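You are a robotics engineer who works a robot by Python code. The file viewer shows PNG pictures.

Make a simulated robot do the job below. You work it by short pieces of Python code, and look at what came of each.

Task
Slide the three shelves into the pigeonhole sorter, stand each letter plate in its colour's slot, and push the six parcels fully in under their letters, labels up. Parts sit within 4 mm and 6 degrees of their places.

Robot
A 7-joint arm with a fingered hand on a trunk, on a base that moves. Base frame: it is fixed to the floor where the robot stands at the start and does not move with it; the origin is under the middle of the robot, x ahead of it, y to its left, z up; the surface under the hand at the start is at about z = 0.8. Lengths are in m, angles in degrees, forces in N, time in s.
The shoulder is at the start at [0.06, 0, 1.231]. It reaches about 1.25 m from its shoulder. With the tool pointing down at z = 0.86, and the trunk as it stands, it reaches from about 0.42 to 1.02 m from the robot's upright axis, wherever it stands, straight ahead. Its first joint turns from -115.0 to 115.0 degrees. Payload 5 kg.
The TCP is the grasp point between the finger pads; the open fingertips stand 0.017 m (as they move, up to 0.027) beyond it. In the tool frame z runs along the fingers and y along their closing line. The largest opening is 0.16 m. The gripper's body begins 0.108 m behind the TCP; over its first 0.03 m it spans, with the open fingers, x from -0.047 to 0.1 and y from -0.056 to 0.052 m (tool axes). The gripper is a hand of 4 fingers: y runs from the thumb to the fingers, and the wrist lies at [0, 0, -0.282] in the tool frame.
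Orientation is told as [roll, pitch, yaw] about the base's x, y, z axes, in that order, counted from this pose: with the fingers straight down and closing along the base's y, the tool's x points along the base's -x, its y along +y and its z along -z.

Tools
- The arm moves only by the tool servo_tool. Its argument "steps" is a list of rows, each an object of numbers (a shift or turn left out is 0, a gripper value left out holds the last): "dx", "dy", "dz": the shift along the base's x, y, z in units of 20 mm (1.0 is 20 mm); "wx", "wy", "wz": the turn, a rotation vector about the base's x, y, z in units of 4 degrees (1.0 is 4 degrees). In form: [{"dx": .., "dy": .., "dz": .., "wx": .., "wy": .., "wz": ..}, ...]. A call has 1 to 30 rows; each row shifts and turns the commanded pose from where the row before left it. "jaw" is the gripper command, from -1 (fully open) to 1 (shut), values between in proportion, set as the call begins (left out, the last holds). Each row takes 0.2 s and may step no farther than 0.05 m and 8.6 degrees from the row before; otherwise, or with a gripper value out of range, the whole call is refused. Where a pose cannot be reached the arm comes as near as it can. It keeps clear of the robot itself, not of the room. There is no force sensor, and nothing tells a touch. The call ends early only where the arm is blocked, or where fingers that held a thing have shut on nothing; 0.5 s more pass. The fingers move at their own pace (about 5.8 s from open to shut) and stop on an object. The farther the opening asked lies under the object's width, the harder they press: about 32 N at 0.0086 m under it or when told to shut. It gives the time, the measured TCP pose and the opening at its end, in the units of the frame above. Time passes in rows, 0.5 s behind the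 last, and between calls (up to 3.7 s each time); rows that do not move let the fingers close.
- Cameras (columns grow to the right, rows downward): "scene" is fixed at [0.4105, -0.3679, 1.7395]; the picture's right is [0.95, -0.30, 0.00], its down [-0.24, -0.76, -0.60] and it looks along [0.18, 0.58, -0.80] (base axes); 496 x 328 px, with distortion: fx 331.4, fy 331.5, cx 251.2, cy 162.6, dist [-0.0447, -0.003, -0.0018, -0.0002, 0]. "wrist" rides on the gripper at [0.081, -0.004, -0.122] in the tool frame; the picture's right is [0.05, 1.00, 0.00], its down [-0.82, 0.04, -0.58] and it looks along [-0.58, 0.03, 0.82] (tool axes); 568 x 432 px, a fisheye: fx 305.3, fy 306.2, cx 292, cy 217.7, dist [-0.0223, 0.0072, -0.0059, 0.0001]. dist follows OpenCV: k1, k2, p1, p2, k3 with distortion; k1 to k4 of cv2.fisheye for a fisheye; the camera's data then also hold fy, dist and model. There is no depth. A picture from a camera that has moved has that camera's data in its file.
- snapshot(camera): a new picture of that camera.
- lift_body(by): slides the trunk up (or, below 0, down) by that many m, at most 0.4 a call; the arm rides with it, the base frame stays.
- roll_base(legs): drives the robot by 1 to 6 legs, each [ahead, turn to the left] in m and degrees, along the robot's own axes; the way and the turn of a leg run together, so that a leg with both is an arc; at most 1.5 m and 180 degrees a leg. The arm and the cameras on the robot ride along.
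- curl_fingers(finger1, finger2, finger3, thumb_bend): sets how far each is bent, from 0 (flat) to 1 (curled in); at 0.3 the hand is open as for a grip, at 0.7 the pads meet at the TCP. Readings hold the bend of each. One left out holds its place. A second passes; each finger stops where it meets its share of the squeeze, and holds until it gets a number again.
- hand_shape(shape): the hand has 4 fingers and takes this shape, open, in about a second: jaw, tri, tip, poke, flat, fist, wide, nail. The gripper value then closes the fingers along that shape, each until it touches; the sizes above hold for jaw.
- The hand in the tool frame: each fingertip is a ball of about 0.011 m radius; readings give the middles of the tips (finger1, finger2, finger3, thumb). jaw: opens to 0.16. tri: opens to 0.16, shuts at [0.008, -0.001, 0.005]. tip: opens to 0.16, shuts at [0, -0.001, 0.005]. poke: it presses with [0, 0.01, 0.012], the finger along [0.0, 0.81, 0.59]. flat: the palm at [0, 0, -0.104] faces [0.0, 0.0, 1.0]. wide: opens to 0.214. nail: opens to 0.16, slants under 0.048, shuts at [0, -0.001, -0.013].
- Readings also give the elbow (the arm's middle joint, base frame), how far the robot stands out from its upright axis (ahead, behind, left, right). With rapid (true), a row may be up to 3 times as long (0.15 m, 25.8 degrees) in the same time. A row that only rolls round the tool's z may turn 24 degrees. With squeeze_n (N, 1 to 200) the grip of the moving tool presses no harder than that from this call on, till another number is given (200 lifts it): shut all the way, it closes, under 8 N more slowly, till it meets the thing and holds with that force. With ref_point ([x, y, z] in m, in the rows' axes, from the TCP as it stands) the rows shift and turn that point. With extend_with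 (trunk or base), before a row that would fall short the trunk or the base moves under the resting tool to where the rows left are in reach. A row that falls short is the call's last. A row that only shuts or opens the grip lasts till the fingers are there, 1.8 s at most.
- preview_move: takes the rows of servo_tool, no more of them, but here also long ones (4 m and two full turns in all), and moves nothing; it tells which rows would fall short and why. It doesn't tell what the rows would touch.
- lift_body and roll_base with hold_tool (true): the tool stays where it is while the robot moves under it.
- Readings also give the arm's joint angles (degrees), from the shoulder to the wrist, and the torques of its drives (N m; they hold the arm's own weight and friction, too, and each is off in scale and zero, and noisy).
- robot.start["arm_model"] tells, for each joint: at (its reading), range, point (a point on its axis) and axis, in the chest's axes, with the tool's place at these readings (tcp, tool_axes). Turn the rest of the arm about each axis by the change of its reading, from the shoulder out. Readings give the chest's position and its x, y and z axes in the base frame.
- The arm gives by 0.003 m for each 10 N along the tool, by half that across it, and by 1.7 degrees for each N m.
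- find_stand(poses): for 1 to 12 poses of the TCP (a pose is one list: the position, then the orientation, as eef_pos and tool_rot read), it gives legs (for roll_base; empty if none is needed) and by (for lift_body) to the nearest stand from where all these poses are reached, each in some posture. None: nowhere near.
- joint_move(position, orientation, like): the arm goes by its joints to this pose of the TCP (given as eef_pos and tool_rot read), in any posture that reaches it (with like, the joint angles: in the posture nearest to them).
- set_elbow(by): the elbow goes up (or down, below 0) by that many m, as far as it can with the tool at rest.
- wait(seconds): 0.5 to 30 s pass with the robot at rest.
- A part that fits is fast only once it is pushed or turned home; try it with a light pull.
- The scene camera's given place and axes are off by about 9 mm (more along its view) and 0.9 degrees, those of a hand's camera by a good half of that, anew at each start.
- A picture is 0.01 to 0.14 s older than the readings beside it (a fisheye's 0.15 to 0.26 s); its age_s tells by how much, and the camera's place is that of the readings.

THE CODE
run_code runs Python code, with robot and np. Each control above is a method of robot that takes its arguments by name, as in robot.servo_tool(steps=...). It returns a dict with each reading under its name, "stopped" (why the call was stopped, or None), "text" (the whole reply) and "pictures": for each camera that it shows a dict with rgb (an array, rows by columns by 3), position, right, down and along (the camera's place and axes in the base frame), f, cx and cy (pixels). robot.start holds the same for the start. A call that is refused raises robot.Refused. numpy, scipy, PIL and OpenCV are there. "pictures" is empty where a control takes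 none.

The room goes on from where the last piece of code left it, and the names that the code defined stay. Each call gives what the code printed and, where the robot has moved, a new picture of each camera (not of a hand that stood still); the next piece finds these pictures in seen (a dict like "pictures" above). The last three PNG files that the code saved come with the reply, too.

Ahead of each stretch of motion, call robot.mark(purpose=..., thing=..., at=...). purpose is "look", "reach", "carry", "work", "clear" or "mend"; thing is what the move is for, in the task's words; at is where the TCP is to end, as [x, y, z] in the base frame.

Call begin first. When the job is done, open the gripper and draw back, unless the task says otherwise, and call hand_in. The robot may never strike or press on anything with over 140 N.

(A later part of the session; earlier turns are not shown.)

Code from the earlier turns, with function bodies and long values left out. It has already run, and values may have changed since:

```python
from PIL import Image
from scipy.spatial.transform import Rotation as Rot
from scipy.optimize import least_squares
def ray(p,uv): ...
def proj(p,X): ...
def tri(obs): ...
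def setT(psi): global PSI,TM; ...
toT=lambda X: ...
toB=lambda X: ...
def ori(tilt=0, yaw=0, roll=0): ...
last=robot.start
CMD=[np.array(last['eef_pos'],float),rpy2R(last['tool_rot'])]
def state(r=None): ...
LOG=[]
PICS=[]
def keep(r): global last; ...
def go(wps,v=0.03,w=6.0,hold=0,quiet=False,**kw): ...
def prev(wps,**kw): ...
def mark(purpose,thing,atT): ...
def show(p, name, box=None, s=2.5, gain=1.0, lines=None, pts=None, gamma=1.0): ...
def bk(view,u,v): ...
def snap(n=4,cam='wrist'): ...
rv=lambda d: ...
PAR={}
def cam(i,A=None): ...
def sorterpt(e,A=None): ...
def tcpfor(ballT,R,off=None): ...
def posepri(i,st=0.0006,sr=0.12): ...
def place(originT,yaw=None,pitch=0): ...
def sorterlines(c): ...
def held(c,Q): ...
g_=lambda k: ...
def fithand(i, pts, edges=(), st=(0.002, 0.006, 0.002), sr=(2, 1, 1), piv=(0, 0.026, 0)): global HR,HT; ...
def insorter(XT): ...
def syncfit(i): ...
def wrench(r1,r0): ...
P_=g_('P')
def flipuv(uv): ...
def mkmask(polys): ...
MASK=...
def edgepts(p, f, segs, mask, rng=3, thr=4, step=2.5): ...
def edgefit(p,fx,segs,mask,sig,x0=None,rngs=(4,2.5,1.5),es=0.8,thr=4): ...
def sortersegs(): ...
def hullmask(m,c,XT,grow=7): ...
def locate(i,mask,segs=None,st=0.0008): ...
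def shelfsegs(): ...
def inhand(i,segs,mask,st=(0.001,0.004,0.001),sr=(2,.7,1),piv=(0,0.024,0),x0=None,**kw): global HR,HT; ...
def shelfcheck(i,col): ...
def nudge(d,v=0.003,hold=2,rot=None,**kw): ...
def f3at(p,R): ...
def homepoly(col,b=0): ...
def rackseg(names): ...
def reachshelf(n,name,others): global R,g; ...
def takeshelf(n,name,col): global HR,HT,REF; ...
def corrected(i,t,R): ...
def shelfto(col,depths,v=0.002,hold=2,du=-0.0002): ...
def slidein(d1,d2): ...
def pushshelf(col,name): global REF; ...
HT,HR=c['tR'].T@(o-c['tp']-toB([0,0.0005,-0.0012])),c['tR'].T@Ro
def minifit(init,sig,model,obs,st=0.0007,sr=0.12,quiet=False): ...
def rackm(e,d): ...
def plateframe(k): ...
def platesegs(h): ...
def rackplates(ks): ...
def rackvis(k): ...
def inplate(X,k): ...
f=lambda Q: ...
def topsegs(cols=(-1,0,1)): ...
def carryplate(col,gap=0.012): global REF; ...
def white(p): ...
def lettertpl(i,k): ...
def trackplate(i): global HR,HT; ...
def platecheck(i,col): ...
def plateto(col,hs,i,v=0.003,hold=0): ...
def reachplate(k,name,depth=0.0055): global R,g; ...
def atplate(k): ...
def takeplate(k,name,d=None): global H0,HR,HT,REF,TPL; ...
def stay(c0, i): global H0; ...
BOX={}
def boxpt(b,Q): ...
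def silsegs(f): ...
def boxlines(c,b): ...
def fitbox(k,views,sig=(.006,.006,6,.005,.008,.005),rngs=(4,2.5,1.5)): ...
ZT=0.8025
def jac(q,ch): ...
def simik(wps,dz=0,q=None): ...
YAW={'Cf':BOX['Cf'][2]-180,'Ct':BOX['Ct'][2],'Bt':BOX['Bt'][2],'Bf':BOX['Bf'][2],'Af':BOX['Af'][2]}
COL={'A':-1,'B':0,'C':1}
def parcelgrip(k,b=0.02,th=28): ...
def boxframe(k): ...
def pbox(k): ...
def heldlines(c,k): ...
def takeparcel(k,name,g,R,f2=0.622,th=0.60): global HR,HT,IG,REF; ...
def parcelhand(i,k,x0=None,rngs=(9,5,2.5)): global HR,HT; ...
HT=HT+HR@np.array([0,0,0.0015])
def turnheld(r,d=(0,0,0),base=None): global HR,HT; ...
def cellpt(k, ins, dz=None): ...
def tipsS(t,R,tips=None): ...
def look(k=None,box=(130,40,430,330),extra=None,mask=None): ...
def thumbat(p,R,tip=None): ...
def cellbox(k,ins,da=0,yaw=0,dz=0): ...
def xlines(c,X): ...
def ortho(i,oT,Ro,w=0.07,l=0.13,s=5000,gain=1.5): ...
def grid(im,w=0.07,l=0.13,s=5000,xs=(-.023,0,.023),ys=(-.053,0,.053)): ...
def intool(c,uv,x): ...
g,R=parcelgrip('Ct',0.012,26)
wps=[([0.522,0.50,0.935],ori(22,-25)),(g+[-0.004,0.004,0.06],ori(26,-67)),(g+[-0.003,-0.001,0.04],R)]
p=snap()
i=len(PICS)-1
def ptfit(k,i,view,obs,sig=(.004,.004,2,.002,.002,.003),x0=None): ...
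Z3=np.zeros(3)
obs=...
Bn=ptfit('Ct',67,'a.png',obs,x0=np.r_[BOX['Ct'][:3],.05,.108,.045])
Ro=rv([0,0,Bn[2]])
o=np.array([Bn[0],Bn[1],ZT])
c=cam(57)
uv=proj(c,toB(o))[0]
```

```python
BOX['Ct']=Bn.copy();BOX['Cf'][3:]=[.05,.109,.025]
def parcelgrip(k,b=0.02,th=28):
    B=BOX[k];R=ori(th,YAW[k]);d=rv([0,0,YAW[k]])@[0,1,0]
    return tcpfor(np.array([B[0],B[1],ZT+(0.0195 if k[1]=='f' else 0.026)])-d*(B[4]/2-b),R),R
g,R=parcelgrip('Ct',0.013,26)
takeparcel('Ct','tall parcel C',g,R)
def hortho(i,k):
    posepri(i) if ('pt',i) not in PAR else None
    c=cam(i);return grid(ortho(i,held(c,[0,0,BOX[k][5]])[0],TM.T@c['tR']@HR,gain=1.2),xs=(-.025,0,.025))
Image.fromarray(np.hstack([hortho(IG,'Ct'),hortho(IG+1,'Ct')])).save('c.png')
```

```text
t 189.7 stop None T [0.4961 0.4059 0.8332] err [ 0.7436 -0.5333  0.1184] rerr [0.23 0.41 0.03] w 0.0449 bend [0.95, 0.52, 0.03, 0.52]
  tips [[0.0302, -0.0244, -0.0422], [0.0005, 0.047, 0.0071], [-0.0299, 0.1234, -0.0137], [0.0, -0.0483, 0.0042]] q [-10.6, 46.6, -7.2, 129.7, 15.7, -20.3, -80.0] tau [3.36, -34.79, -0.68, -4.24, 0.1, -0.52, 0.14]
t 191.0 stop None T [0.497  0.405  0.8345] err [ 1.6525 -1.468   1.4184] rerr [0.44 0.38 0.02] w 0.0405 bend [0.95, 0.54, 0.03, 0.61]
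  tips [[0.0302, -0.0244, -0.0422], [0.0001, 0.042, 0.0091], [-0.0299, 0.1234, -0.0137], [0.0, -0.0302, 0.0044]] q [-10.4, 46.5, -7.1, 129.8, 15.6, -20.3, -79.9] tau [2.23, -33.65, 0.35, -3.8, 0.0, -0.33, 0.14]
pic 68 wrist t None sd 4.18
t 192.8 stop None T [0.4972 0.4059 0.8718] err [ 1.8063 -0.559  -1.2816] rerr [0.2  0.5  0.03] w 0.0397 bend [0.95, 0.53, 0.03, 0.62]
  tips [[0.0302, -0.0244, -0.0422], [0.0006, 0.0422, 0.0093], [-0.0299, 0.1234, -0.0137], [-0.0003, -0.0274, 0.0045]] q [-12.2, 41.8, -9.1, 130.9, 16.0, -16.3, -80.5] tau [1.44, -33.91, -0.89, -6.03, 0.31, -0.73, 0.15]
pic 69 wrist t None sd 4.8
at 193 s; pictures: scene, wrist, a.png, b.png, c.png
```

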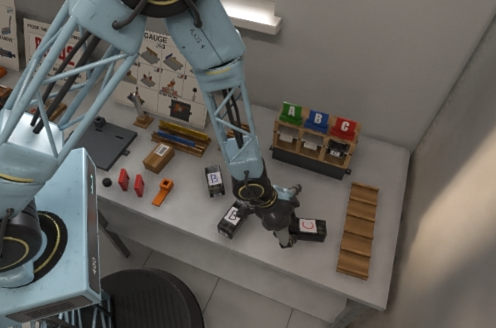

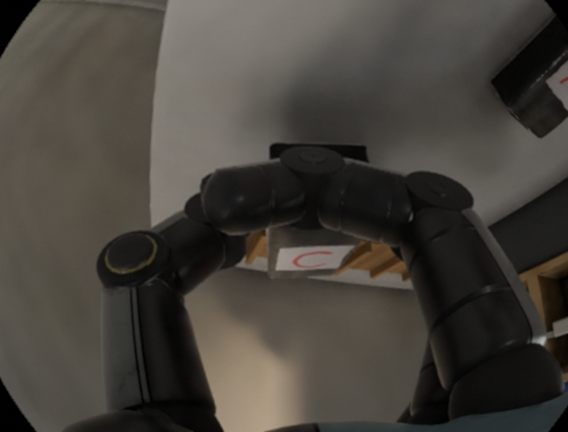

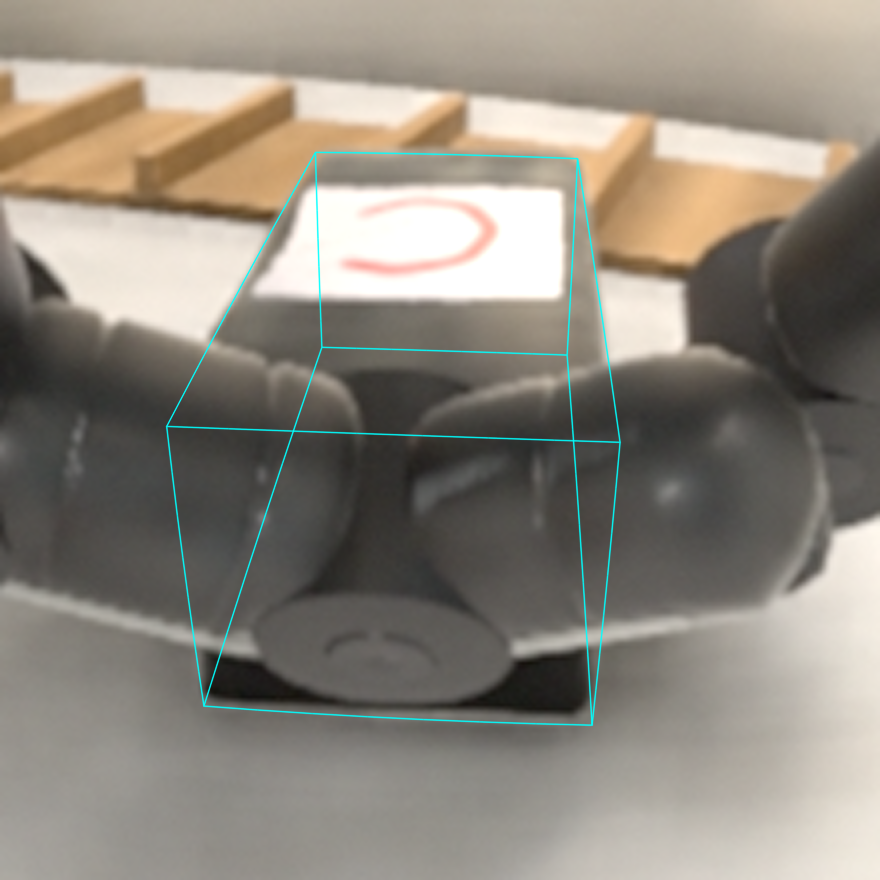

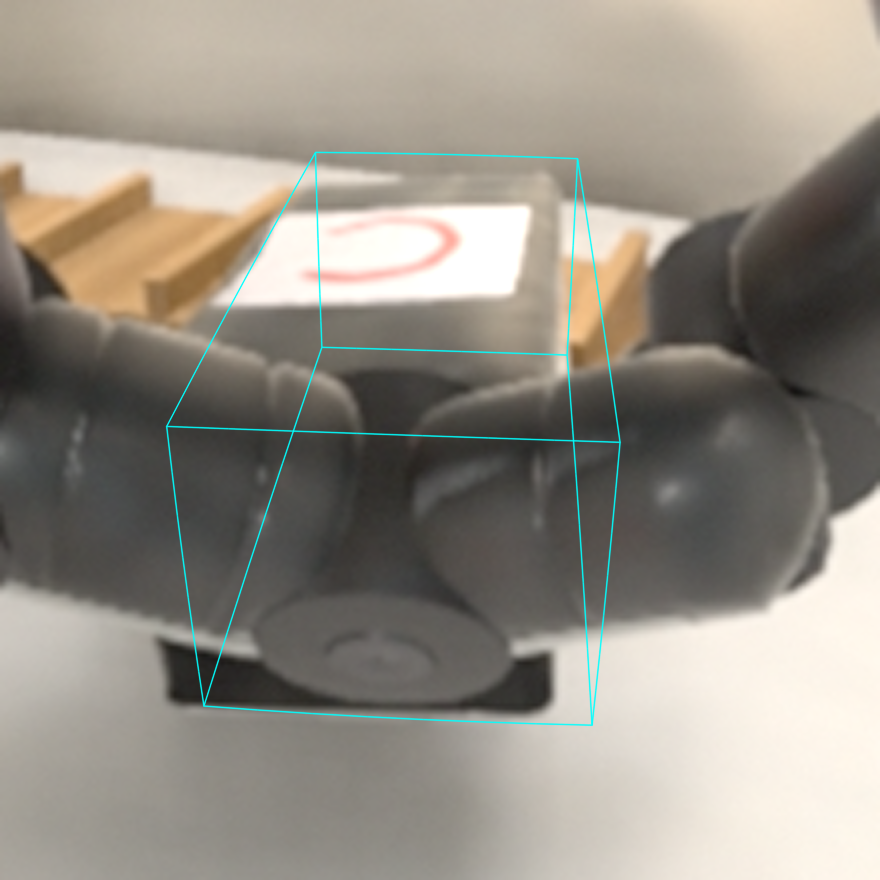

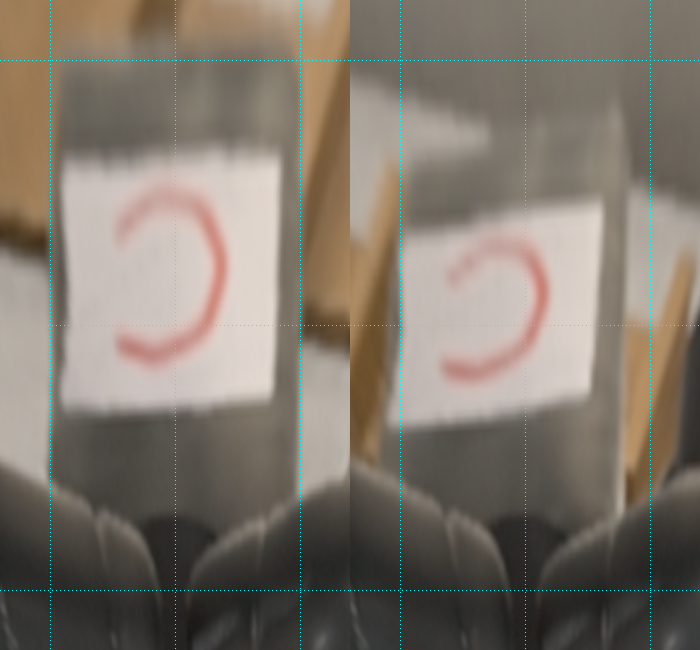

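```python
VH=((160,110,380,330),4,True,568,432)
def onheld(i,uv,axis,val,view=VH):
    c=cam(i);o=HR.T@(c['tR'].T@(c['position']-c['tp'])-HT);d=HR.T@c['tR'].T@ray(c,bk(view,*uv));return o+d*(val-o[axis])/d[axis]
def heldfit(i,Q,UV,view=VH,sig=(4,4,4,5,1.5,2)):
    c=cam(i);base=(HT.copy(),HR.copy());sig=np.array(sig,float);U=np.array([bk(view,*uv) for uv in UV])
    def rr(y):
        x=y*sig;turnheld(x[:3],x[3:],base);return np.r_[((proj(c,toB(held(c,np.array(Q))))-U)/0.6).ravel(),y]
    o=least_squares(rr,np.zeros(6));rr(o.x);print('x',(o.x*sig).round(1),'res',(o.fun[:-6]*.6).round(1))
piv=np.array([0,-0.041,0.026]);sc=np.array([BOX['Ct'][3]/2,BOX['Ct'][4]/2,BOX['Ct'][5]])
rb=[(-sc[0]+.0008,-sc[1],0.0005),(sc[0]-.0008,-sc[1],0.0005)]
heldfit(68,rb+[sc*[-1,1,1],sc],[(207,700),(586,713),(315,150),(578,154)],sig=(1,1,1,2,1,2))
Q=[onheld(68,uv,2,sc[2]+0.001) for uv in [(307,186),(561,189),(563,297),(251,297)]];print((np.array(Q)*1000).round(1))
heldfit(69,Q+rb,[(282,214),(531,206),(517,295),(214,305),(168,706),(553,713)])
t,R=place(cellpt('Ct',-0.04,0.005));print(t,np.degrees(Rot.from_matrix(TM.T@R@ori(26).T@TM).as_rotvec()))
print(tipsS(*place(cellpt('Ct',0.062,0.001))))
wps=[([0.499,0.415,0.90],ori(26,-62)),([0.525,0.47,0.914],ori(26,-25)),(t,R)]
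prev(wps);go(wps,hold=2)
i=look('Ct')
```

```text
x [-0.3 -0.7 -0.3 -0.3 -0.   1. ] res [-0.2  0.4  0.  -0.5  0.  -0.   0.2  0.1]
[[-21.8  27.7  41.8]
 [ 21.   28.   41.8]
 [ 20.  -19.5  41.8]
 [-21.2 -21.5  41.8]]
x [-4.1 -2.7 -0.9 -5.4 -1.   0.8] res [ 0.2  0.  -0.2 -0.1 -0.6 -0.   0.7 -0.4 -0.5  0.5  0.3 -0. ]
[0.5557 0.5393 0.9144] [4.123  3.8643 1.6815]
[[115.8 -80.3 930. ]
 [ 46.1 -30.5 904.9]
 [-32.9 -17.6 945.4]
 [115.9 -30.4 904.9]]
every row is in reach
fingertips at the last pose, as now bent (base frame): [[0.763, 0.005, 0.934], [0.741, 0.088, 0.91], [0.689, 0.147, 0.951], [0.795, 0.042, 0.909]]
t 196.1 stop None T [0.557  0.5372 0.9151] err [ 1.2593 -2.0839  0.7014] rerr [-0.11  0.18  0.09] w 0.0396 bend [0.95, 0.53, 0.03, 0.62]
  tips [[0.0302, -0.0244, -0.0422], [0.0, 0.0443, 0.0088], [-0.0299, 0.1234, -0.0137], [-0.0003, -0.0274, 0.0045]] q [41.5, 59.6, 48.9, 106.0, -37.0, 19.5, -121.5] tau [1.83, -39.2, 14.05, -7.36, 0.55, -0.74, 0.16]
pic 70 wrist t None sd 4.75
locate 70 n 296 mad 0.42 d [ 0.9  0.  -1.7] [-0.07  0.04 -0.13] err [ 3.2 -0.8 -0.9]
[[  58.7   58.8   58.8   58.9  108.2  108.3  108.3  108.4]
 [-148.6 -148.4  -40.9  -40.7 -148.6 -148.5  -40.9  -40.8]
 [ 883.8  924.6  883.4  924.2  883.6  924.4  883.2  924. ]]
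[[ 119.  -183.   933.2]
 [  47.3 -133.   909. ]
 [ -29.5 -120.1  948.9]
 [ 119.1 -133.2  907.8]]
at 196 s; pictures: scene, wrist, a.png, b.png
```

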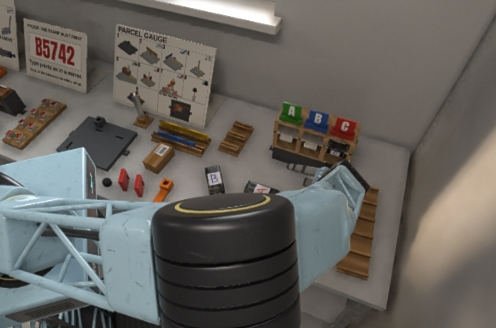

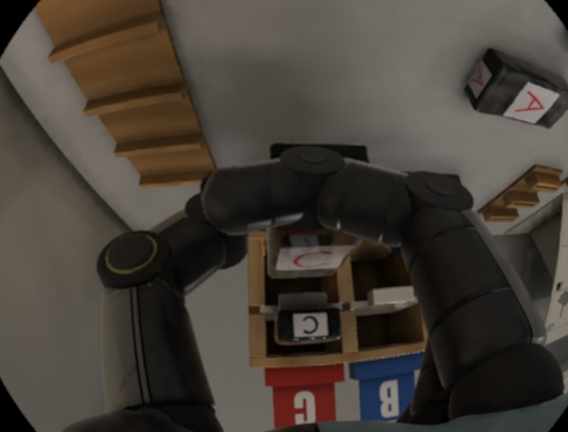

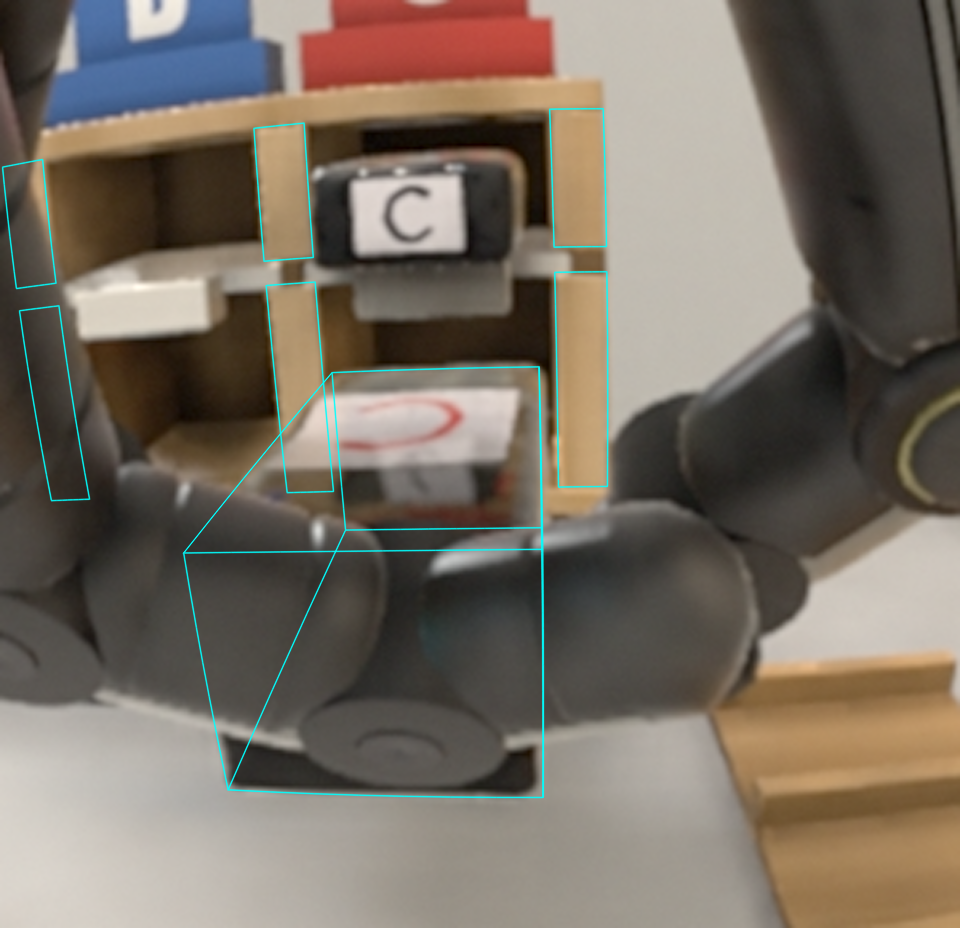

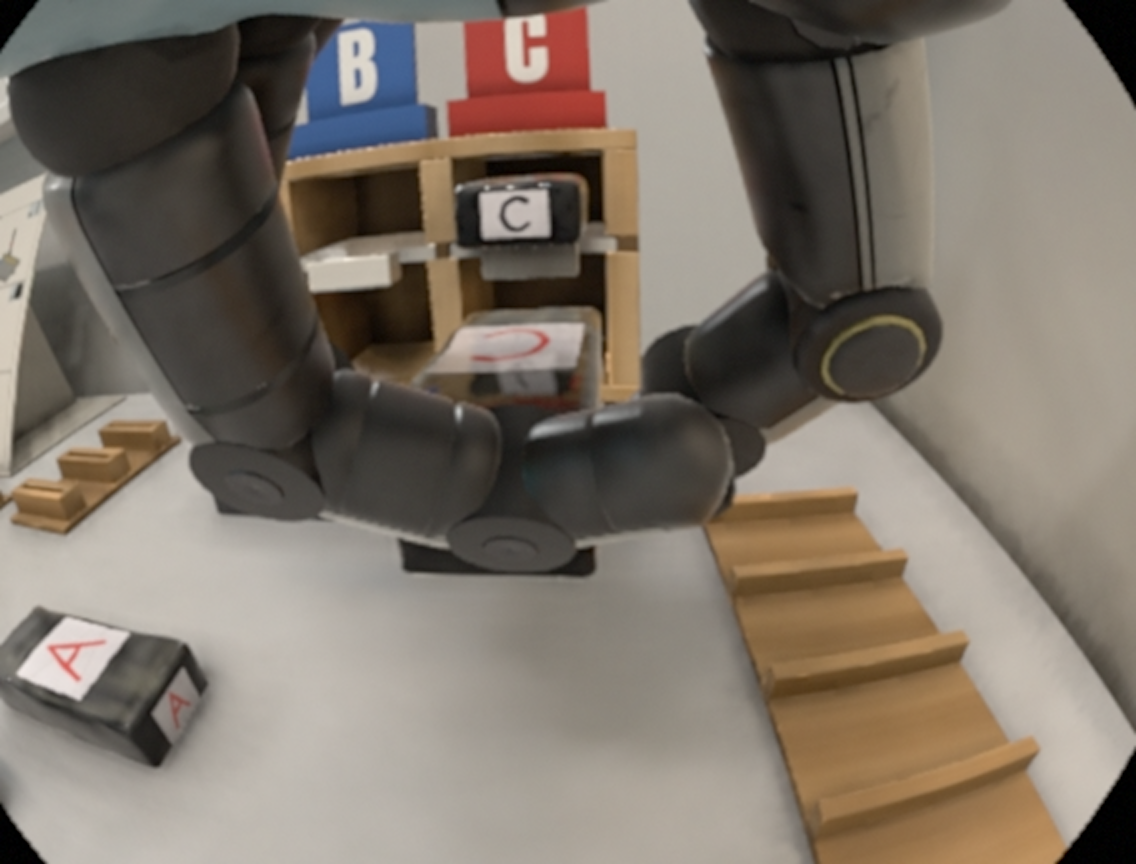

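```python
PLACED=['Cf']
def look(k=None,box=(130,40,430,330),extra=None,mask=None,loose=None,new=True):
    p=snap() if new else PICS[-1];i=len(PICS)-1;posepri(i);m=MASK if mask is None else mask
    if k: m=hullmask(m,cam(i),held(cam(i),pbox(k)),9)
    for q in PLACED: m=hullmask(m,cam(i),cellbox(q,0.085),11)
    if loose is not None: m=hullmask(m,cam(i),loose,11)
    locate(i,m);c=cam(i)
    show(p,'a.png',box,960/(box[2]-box[0]),gain=1.5,gamma=0.7,lines=(heldlines(c,k) if k else [])+sorterlines(c)+(extra(c) if extra else [])+(xlines(c,loose) if loose is not None else []))
    show(p,'b.png',None,2,gain=1.4,gamma=0.75)
    if k: print((insorter(held(c,pbox(k)))*1000).round(1).T)
    print(tipsS(toT(c['tp']),c['tR']))
    return i
i=look('Ct',new=False);print([ (k,toT(v)) for k,v in last.items() if 'elbow' in k])
REF=LOG[-1]
off=-toT(cam(i)['tp']-CMD[0])*[0.6,0,0]
w=[place(cellpt('Ct',a,b)) for a,b in ((-0.012,0.0045),(-0.002,0.007),(0.048,0.006),(0.061,0.0005))]
go([(t+off,R) for t,R in w],v=0.012,hold=2);print(wrench(LOG[-1],REF))
i=look('Ct')
```

```text
locate 70 n 284 mad 0.43 d [ 1.   0.2 -1.7] [-0.06  0.05 -0.14] err [ 3.2 -0.6 -0.9]
[[  58.7   58.8   58.8   58.9  108.2  108.3  108.3  108.5]
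 [-148.4 -148.2  -40.7  -40.5 -148.4 -148.3  -40.7  -40.6]
 [ 883.8  924.6  883.4  924.2  883.5  924.4  883.2  924. ]]
[[ 119.  -182.9  933.1]
 [  47.3 -132.8  909. ]
 [ -29.5 -119.9  948.9]
 [ 119.1 -133.1  907.8]]
[('elbow', array([0.4936, 0.058 , 1.4592]))]
t 198.5 stop None T [0.5535 0.639  0.9111] err [ 0.4877 -1.3042  1.2014] rerr [-0.21  0.44  0.14] w 0.0396 bend [0.95, 0.53, 0.03, 0.62]
  tips [[0.0302, -0.0244, -0.0422], [0.0, 0.0443, 0.0088], [-0.0299, 0.1234, -0.0137], [0.0008, -0.027, 0.0034]] q [30.8, 62.5, 47.3, 96.3, -36.3, 21.7, -117.2] tau [2.65, -39.53, 14.09, -7.71, 0.38, -0.68, 0.1]
[ 0.5 -0.9  0.7]
pic 71 wrist t None sd 2.76
locate 71 n 529 mad 0.24 d [ 0.4  0.7 -2.1] [ 0.37 -0.12  0.33] err [ 0.9 -1.1 -1. ]
[[ 54.4  54.8  53.7  54.1 103.9 104.3 103.2 103.6]
 [-47.9 -48.1  59.8  59.7 -47.6 -47.7  60.1  60. ]
 [879.3 920.2 879.7 920.6 878.8 919.7 879.2 920.1]]
[[115.3 -82.2 928.1]
 [ 43.  -32.6 904.7]
 [-33.6 -20.6 945.2]
 [114.5 -33.8 903.6]]
at 199 s; pictures: scene, wrist, a.png, b.png
```

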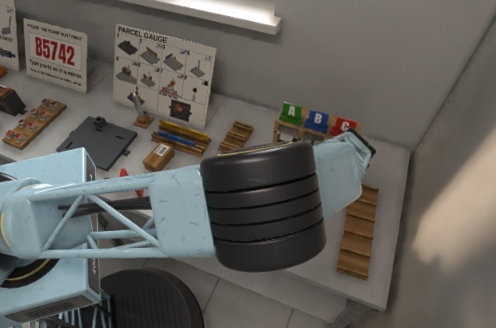

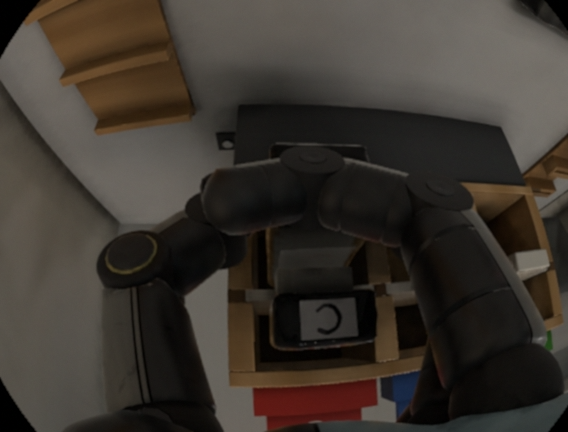

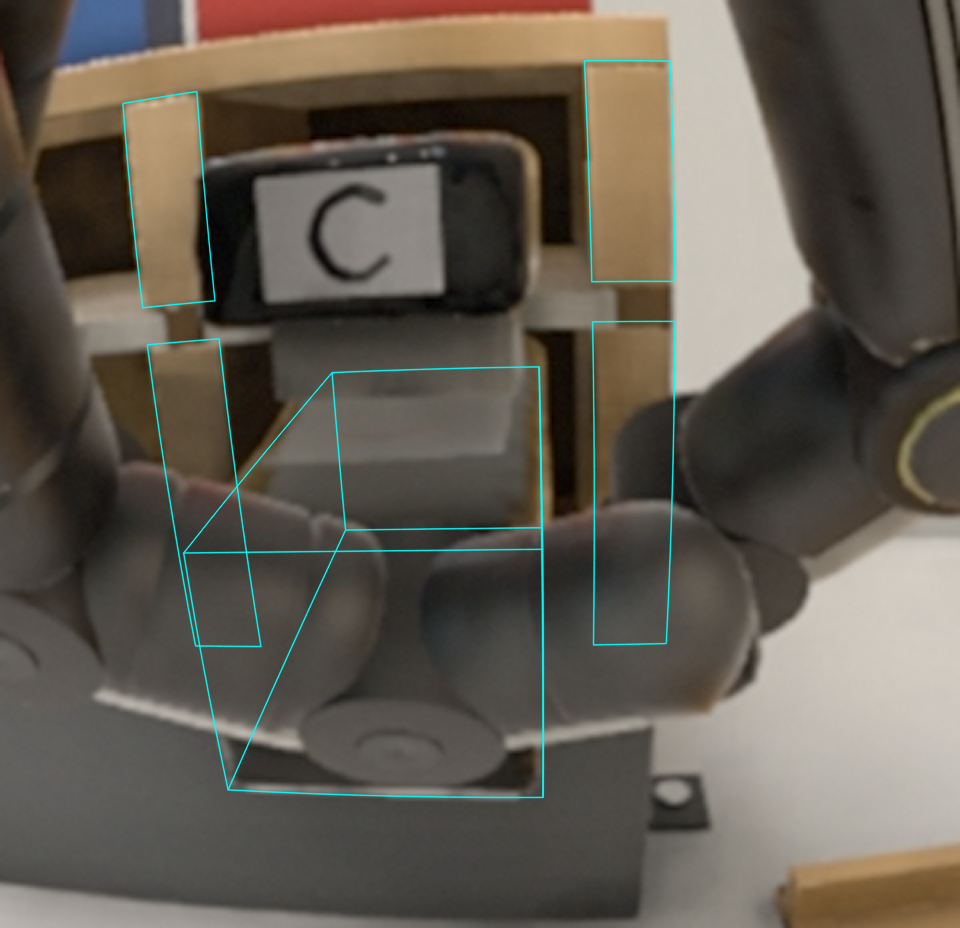

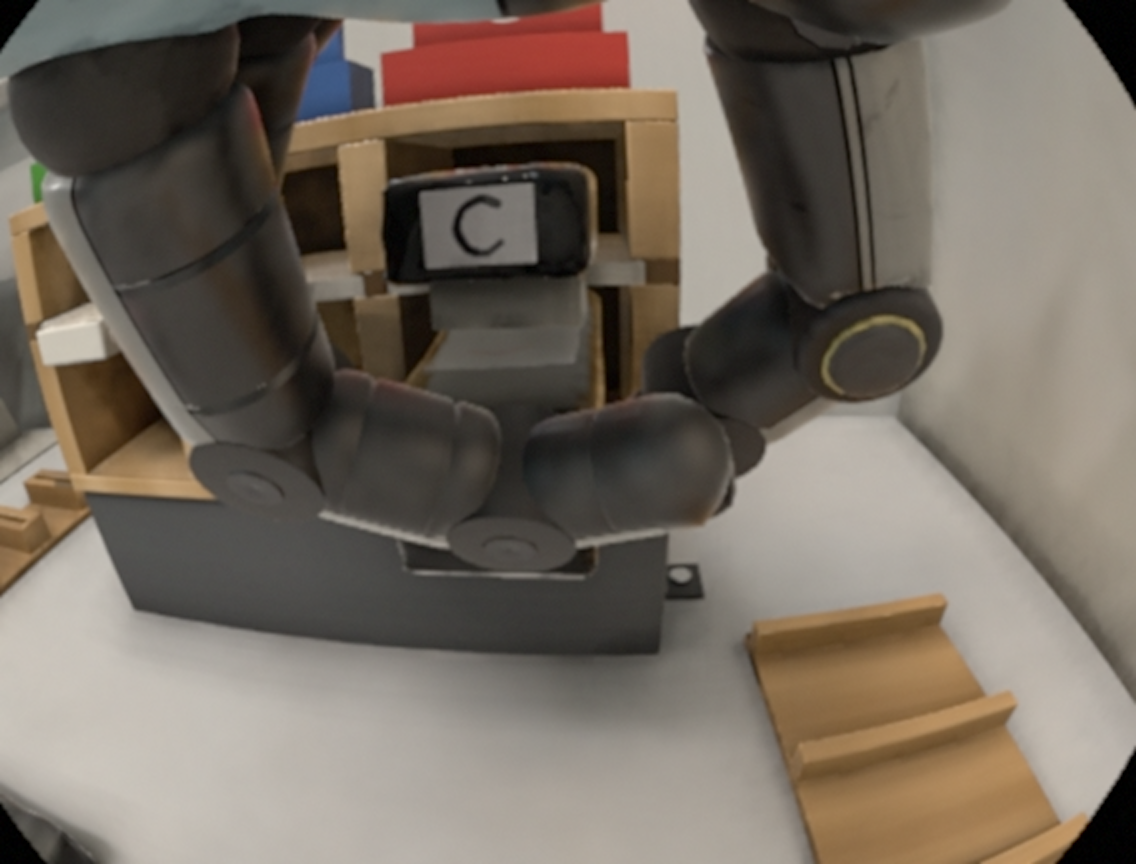

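```python
RQ=ori(30,g_('ya'))
def pushpt(k,b,da=0): return tcpfor(sorterpt((COL[k[0]]*P_+da,b,0.9615 if k[1]=='f' else 0.899)),RQ)
def release(k,name,ins):
    bb=ins-0.109-0.021
    mark('reach',name,pushpt(k,bb))
    keep(robot.curl_fingers(finger2=0.50,thumb_bend=0.575));state()
    s=toT(CMD[0]);e=pushpt(k,bb)
    go([(np.array([s[0],e[1]+0.005,(s[2]+e[2])/2]),RQ),(e,RQ)],v=0.015,quiet=True)
    keep(robot.curl_fingers(finger2=0.675,thumb_bend=0.67));state()
release('Ct','tall parcel C',0.060)
i=look(loose=cellbox('Ct',0.060),box=(160,70,380,310))
```

```text
t 199.7 stop None T [0.5534 0.6394 0.9107] err [ 0.3085 -0.9329  0.8014] rerr [-0.11  0.18  0.09] w 0.042 bend [0.95, 0.5, 0.03, 0.56]
  tips [[0.0302, -0.0244, -0.0422], [0.0004, 0.0502, 0.0066], [-0.0299, 0.1234, -0.0137], [0.0001, -0.0403, 0.0038]] q [30.7, 62.4, 47.1, 96.4, -36.3, 21.5, -117.1] tau [2.27, -41.16, 13.92, -8.52, 0.43, -0.56, 0.15]
t 202.1 stop None T [0.5454 0.6014 0.904 ] err [-0.9782 -1.1031  0.5699] rerr [-0.    0.61 -0.08] w 0.0405 bend [0.95, 0.66, 0.03, 0.67]
  tips [[0.0302, -0.0244, -0.0422], [0.0, 0.0174, 0.0069], [-0.0299, 0.1234, -0.0137], [0.0004, -0.0192, 0.0041]] q [30.2, 57.5, 41.7, 103.6, -38.4, 13.3, -113.3] tau [1.92, -39.44, 11.62, -8.11, 0.27, -0.64, 0.17]
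pic 72 wrist t None sd 3.15
locate 72 n 461 mad 0.31 d [ 0.8  1.8 -1.7] [ 0.4  -0.17  0.16] err [ 1.   0.8 -1.2]
[[ 105.8 -118.9  923. ]
 [  63.6  -68.   896.5]
 [ -42.   -52.7  930.8]
 [ 100.2  -69.8  898.2]]
at 202 s; pictures: scene, wrist, a.png, b.png
```

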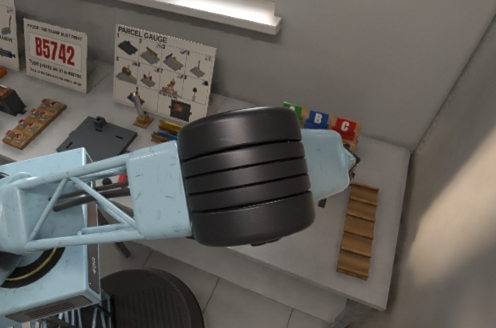

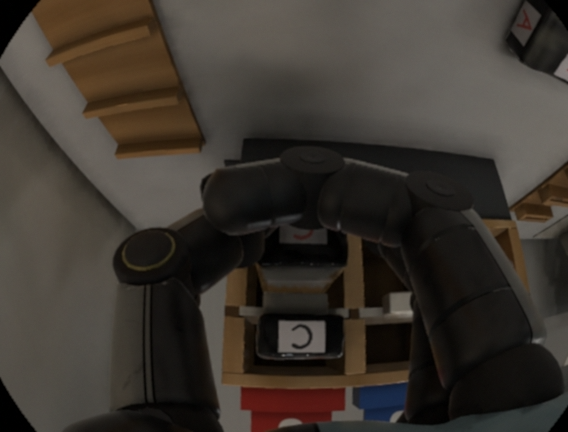

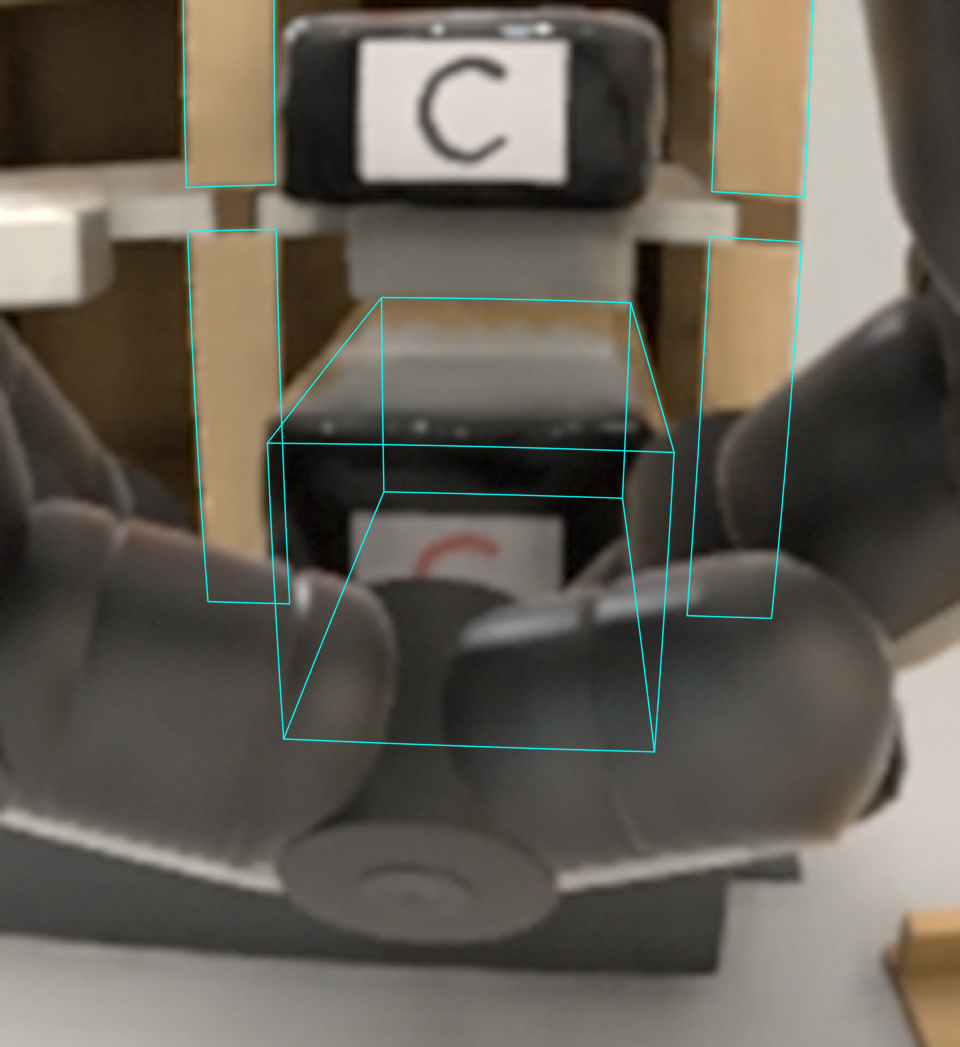

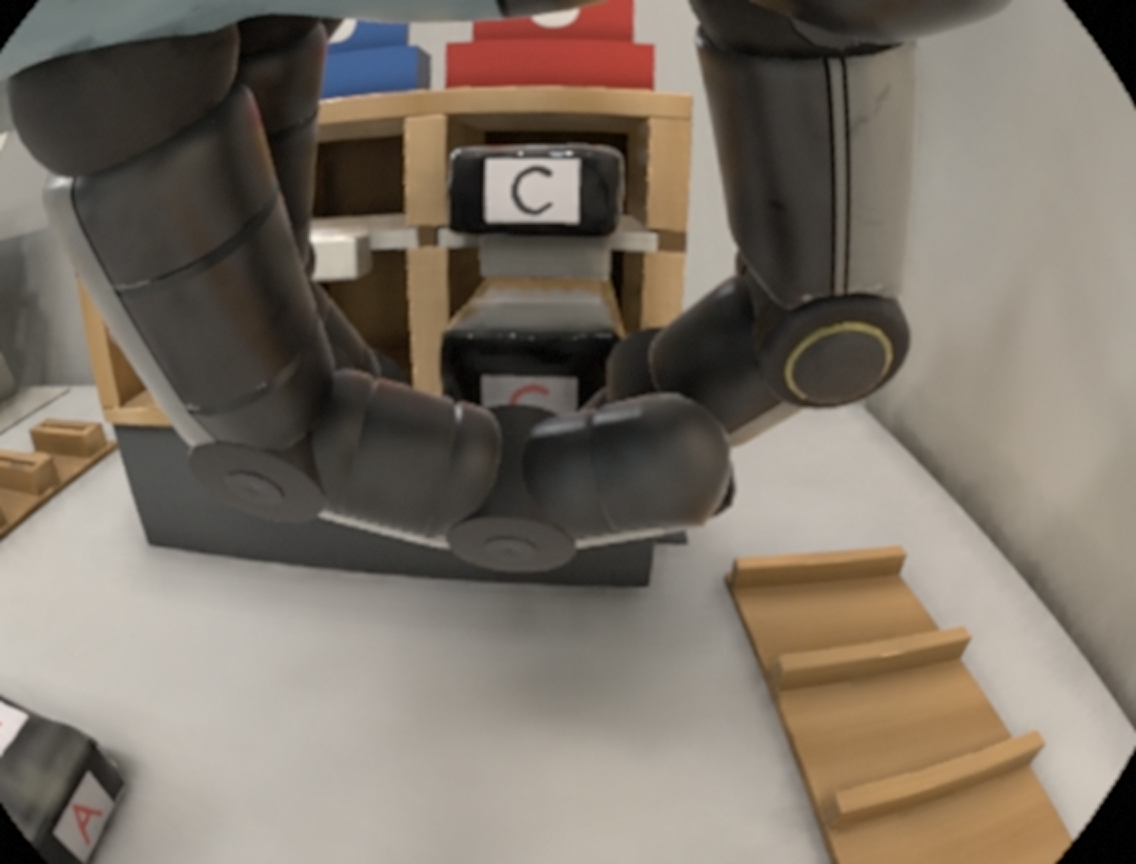

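```python
BOX['Ct'][3:]=[.05,.109,.044]
mark('work','tall parcel C',pushpt('Ct',-0.036));REF=LOG[-1]
go([(pushpt('Ct',-0.035,0.0008),RQ)],v=0.007,hold=1);print(wrench(LOG[-1],REF))
i=look(loose=cellbox('Ct',0.085),box=(160,70,380,310))
```

```text
t 204.1 stop None T [0.5479 0.6298 0.9032] err [ 0.9954 -7.7225 -0.2301] rerr [-0.7   0.35 -0.23] w 0.0405 bend [0.95, 0.67, 0.03, 0.67]
  tips [[0.0302, -0.0244, -0.0422], [-0.0002, 0.0158, 0.0064], [-0.0299, 0.1234, -0.0137], [0.0004, -0.0192, 0.0041]] q [26.9, 58.4, 41.0, 100.0, -38.1, 15.2, -112.1] tau [-2.51, -42.36, 18.48, -14.15, 0.44, -4.01, 0.14]
[ 2.9 12.3  2.6]
pic 73 wrist t None sd 1.22
locate 73 n 513 mad 0.23 d [ 1.5  1.2 -1.1] [ 0.41 -0.14  0.25] err [ 2.6 -6.2 -0.8]
[[108.  -90.7 924.1]
 [ 67.5 -40.2 897.4]
 [-39.8 -24.4 930.6]
 [102.5 -41.8 898.7]]
at 204 s; pictures: scene, wrist, a.png, b.png
```

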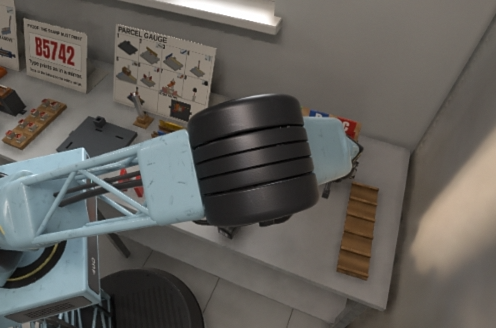

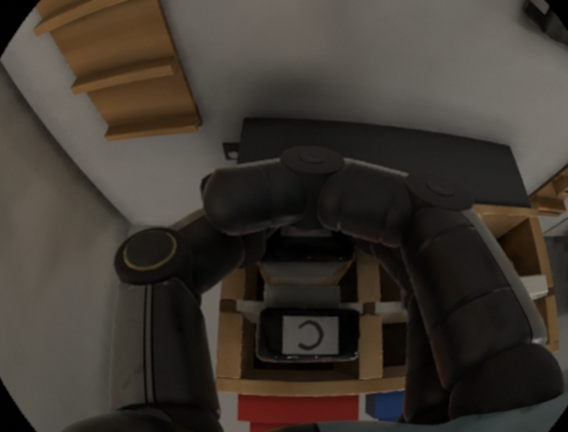

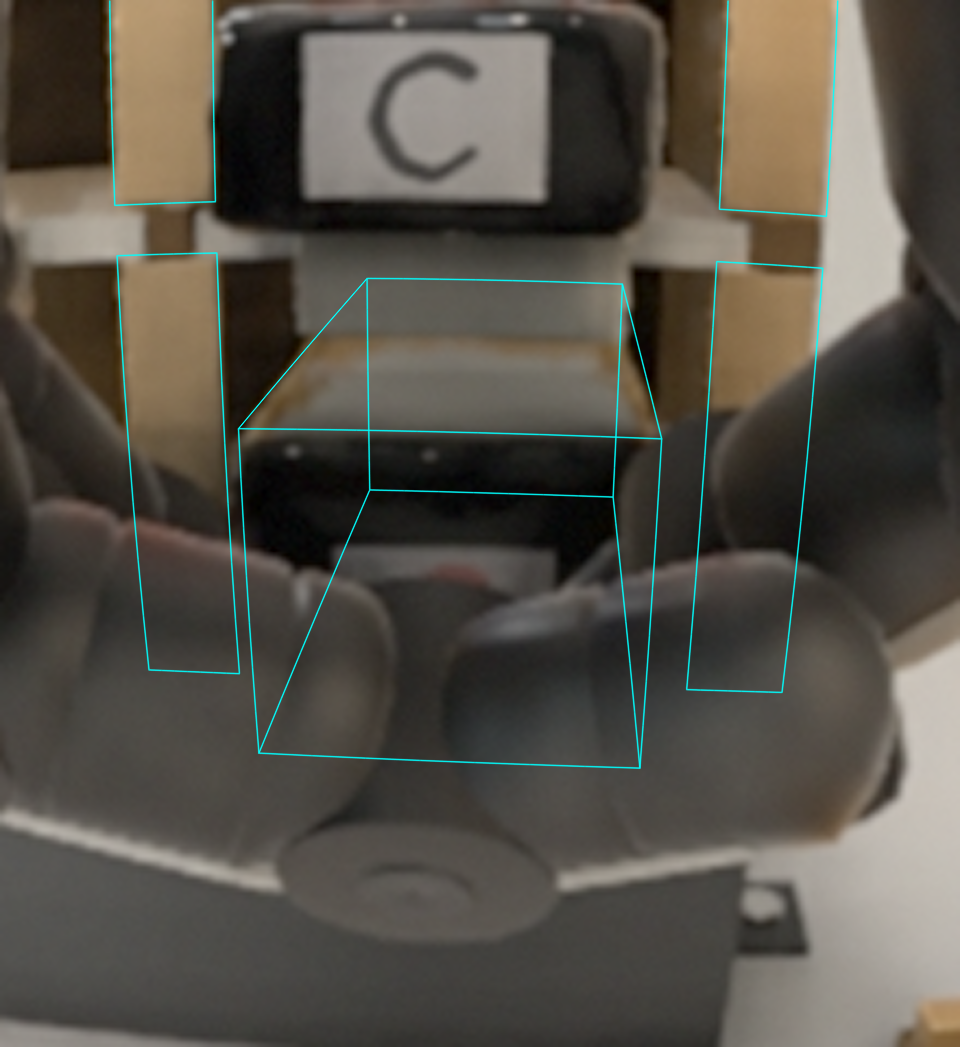

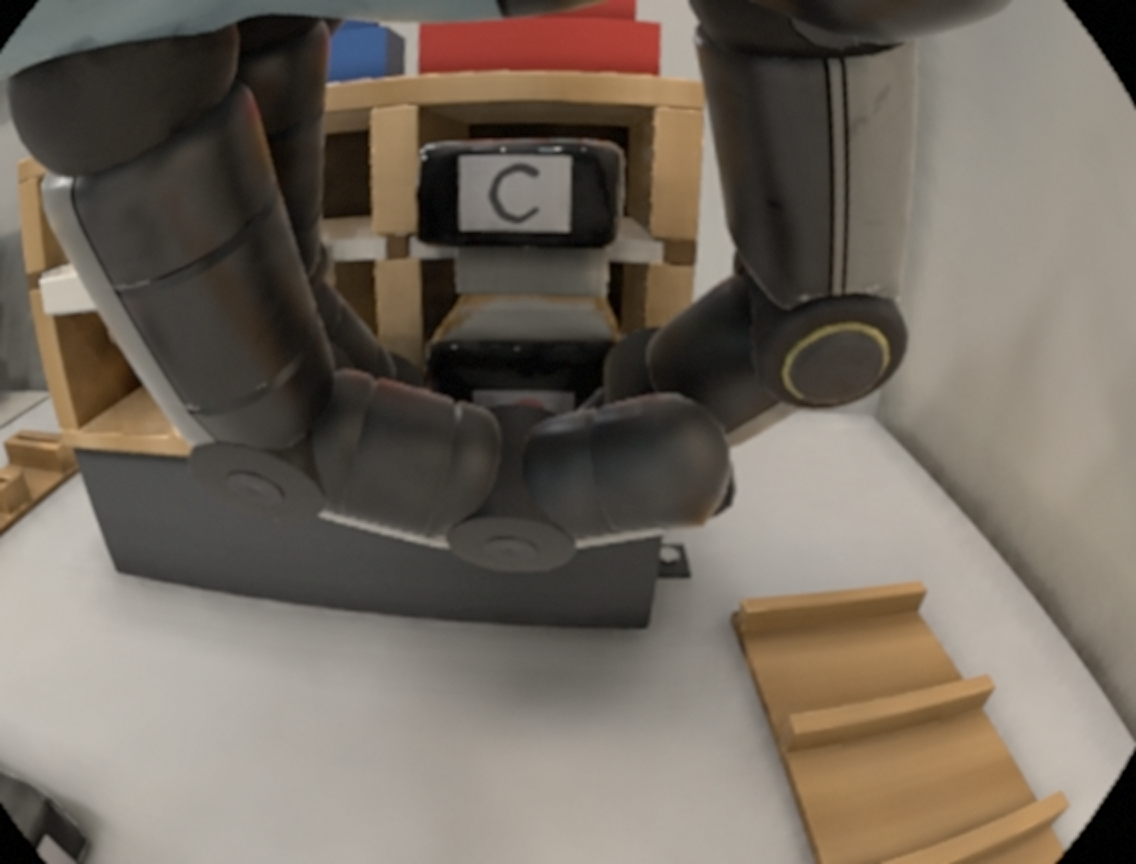

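```python
PLACED.append('Ct')
V1=((220,110,360,220),7,True,568,432);V2=((130,40,430,330),3.2,True,568,432);V3=((160,70,380,310),960/220,True,568,432)
for o in ([(66,V1,331,194),(70,V2,350,178),(71,V2,255,178),(72,V3,358,40),(73,V3,301,32)],[(66,V1,611,385),(70,V2,467,251),(71,V2,445,294),(72,V3,568,185),(73,V3,548,202)]):
    X,r=tri([(cam(j),bk(V,u,v)) for j,V,u,v in o]);print((insorter(toT(X))*1000).round(1),r)
for k in ('Bt','Bf','Af'): BOX[k][3:]=[.05,.109,.044 if k[1]=='t' else .025]
g,R=parcelgrip('Bt',0.011,20);print(g)
s=toT(CMD[0])
wps=[(s+[0,-0.035,0],RQ),([0.50,0.55,0.91],ori(27,-1)),(g+[0.03,0.02,0.07],ori(21,-9)),(g+[0,-0.002,0.042],R),(g,R)]
prev(wps)
simik([(str(j),a,b) for j,(a,b) in enumerate(wps)])
```

```text
[[ 64.1 -25.5 969.7]] [array([0.1, 0.1]), array([-0.2, -0.5]), array([0.4, 0.6]), array([-0.1,  0.4]), array([-0.1, -0.3])]
[[ 91.5 -25.7 950.5]] [array([ 0.3, -0.2]), array([0.3, 0.2]), array([-1. ,  0.3]), array([0.2, 0.4]), array([-0.2, -0.7])]
[0.3135 0.3505 0.8333]
every row is in reach
fingertips at the last pose, as now bent (base frame): [[0.449, 0.021, 0.863], [0.457, 0.081, 0.827], [0.404, 0.176, 0.858], [0.479, 0.054, 0.83]]
   0 [  30.   57.   41.  104.  -39.   13. -113.]
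   1 [  28.   50.   36.  114.  -38.    8. -109.]
   2 [  12.   34.   12.  145.  -29.  -16. -105.]
   3 [   6.   38.    7.  149.  -24.  -23. -108.]
   4 [   3.   45.    4.  147.  -22.  -28. -110.]
at 204 s; pictures: scene, wrist
```

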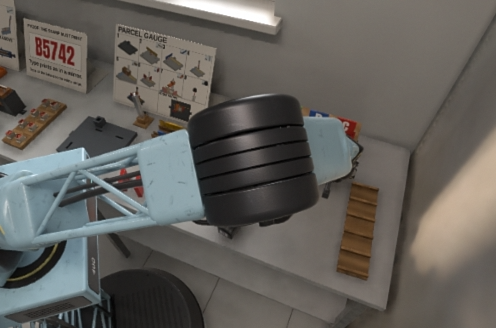

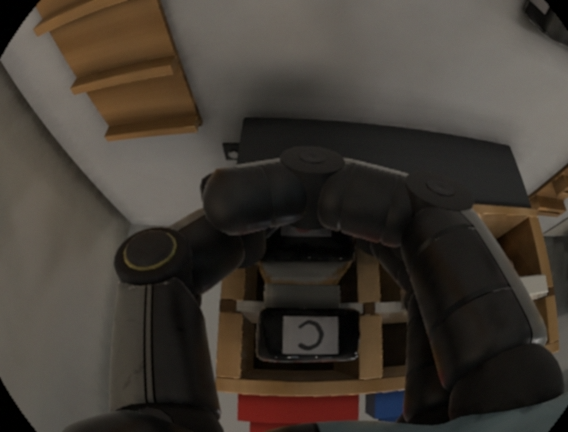

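```python
for k in BOX: BOX[k][4]=.11
g,R=parcelgrip('Bt',0.012,20)
mark('clear','tall parcel C',s+[0,-0.035,0])
go([wps[0]],v=0.02,quiet=True)
mark('reach','tall parcel B',g)
keep(robot.curl_fingers(finger2=0.52,thumb_bend=0.52))
go([wps[1],wps[2],(g+[0,-0.002,0.042],R)],hold=2)
def pre(k):
    p=snap();i=len(PICS)-1;posepri(i);c=cam(i)
    show(p,'a.png',(130,120,400,390),3.5,gain=1.6,gamma=0.7,lines=boxlines(c,BOX[k]))
    show(p,'b.png',None,2,gain=1.4,gamma=0.75);return i
i=pre('Bt')
```

```text
t 209.0 stop None T [0.3283 0.3594 0.8867] err [14.7575 10.4152 11.4331] rerr [0.24 0.24 0.38] w 0.0451 bend [0.95, 0.52, 0.03, 0.52]
  tips [[0.0302, -0.0244, -0.0422], [-0.0001, 0.0462, 0.007], [-0.0299, 0.1234, -0.0137], [0.0006, -0.0488, 0.004]] q [8.7, 35.9, 9.5, 146.8, -25.7, -18.8, -106.9] tau [2.35, -26.06, 2.84, -2.78, 0.12, -0.43, 0.11]
pic 74 wrist t None sd 3.31
at 209 s; pictures: scene, wrist, a.png, b.png
```

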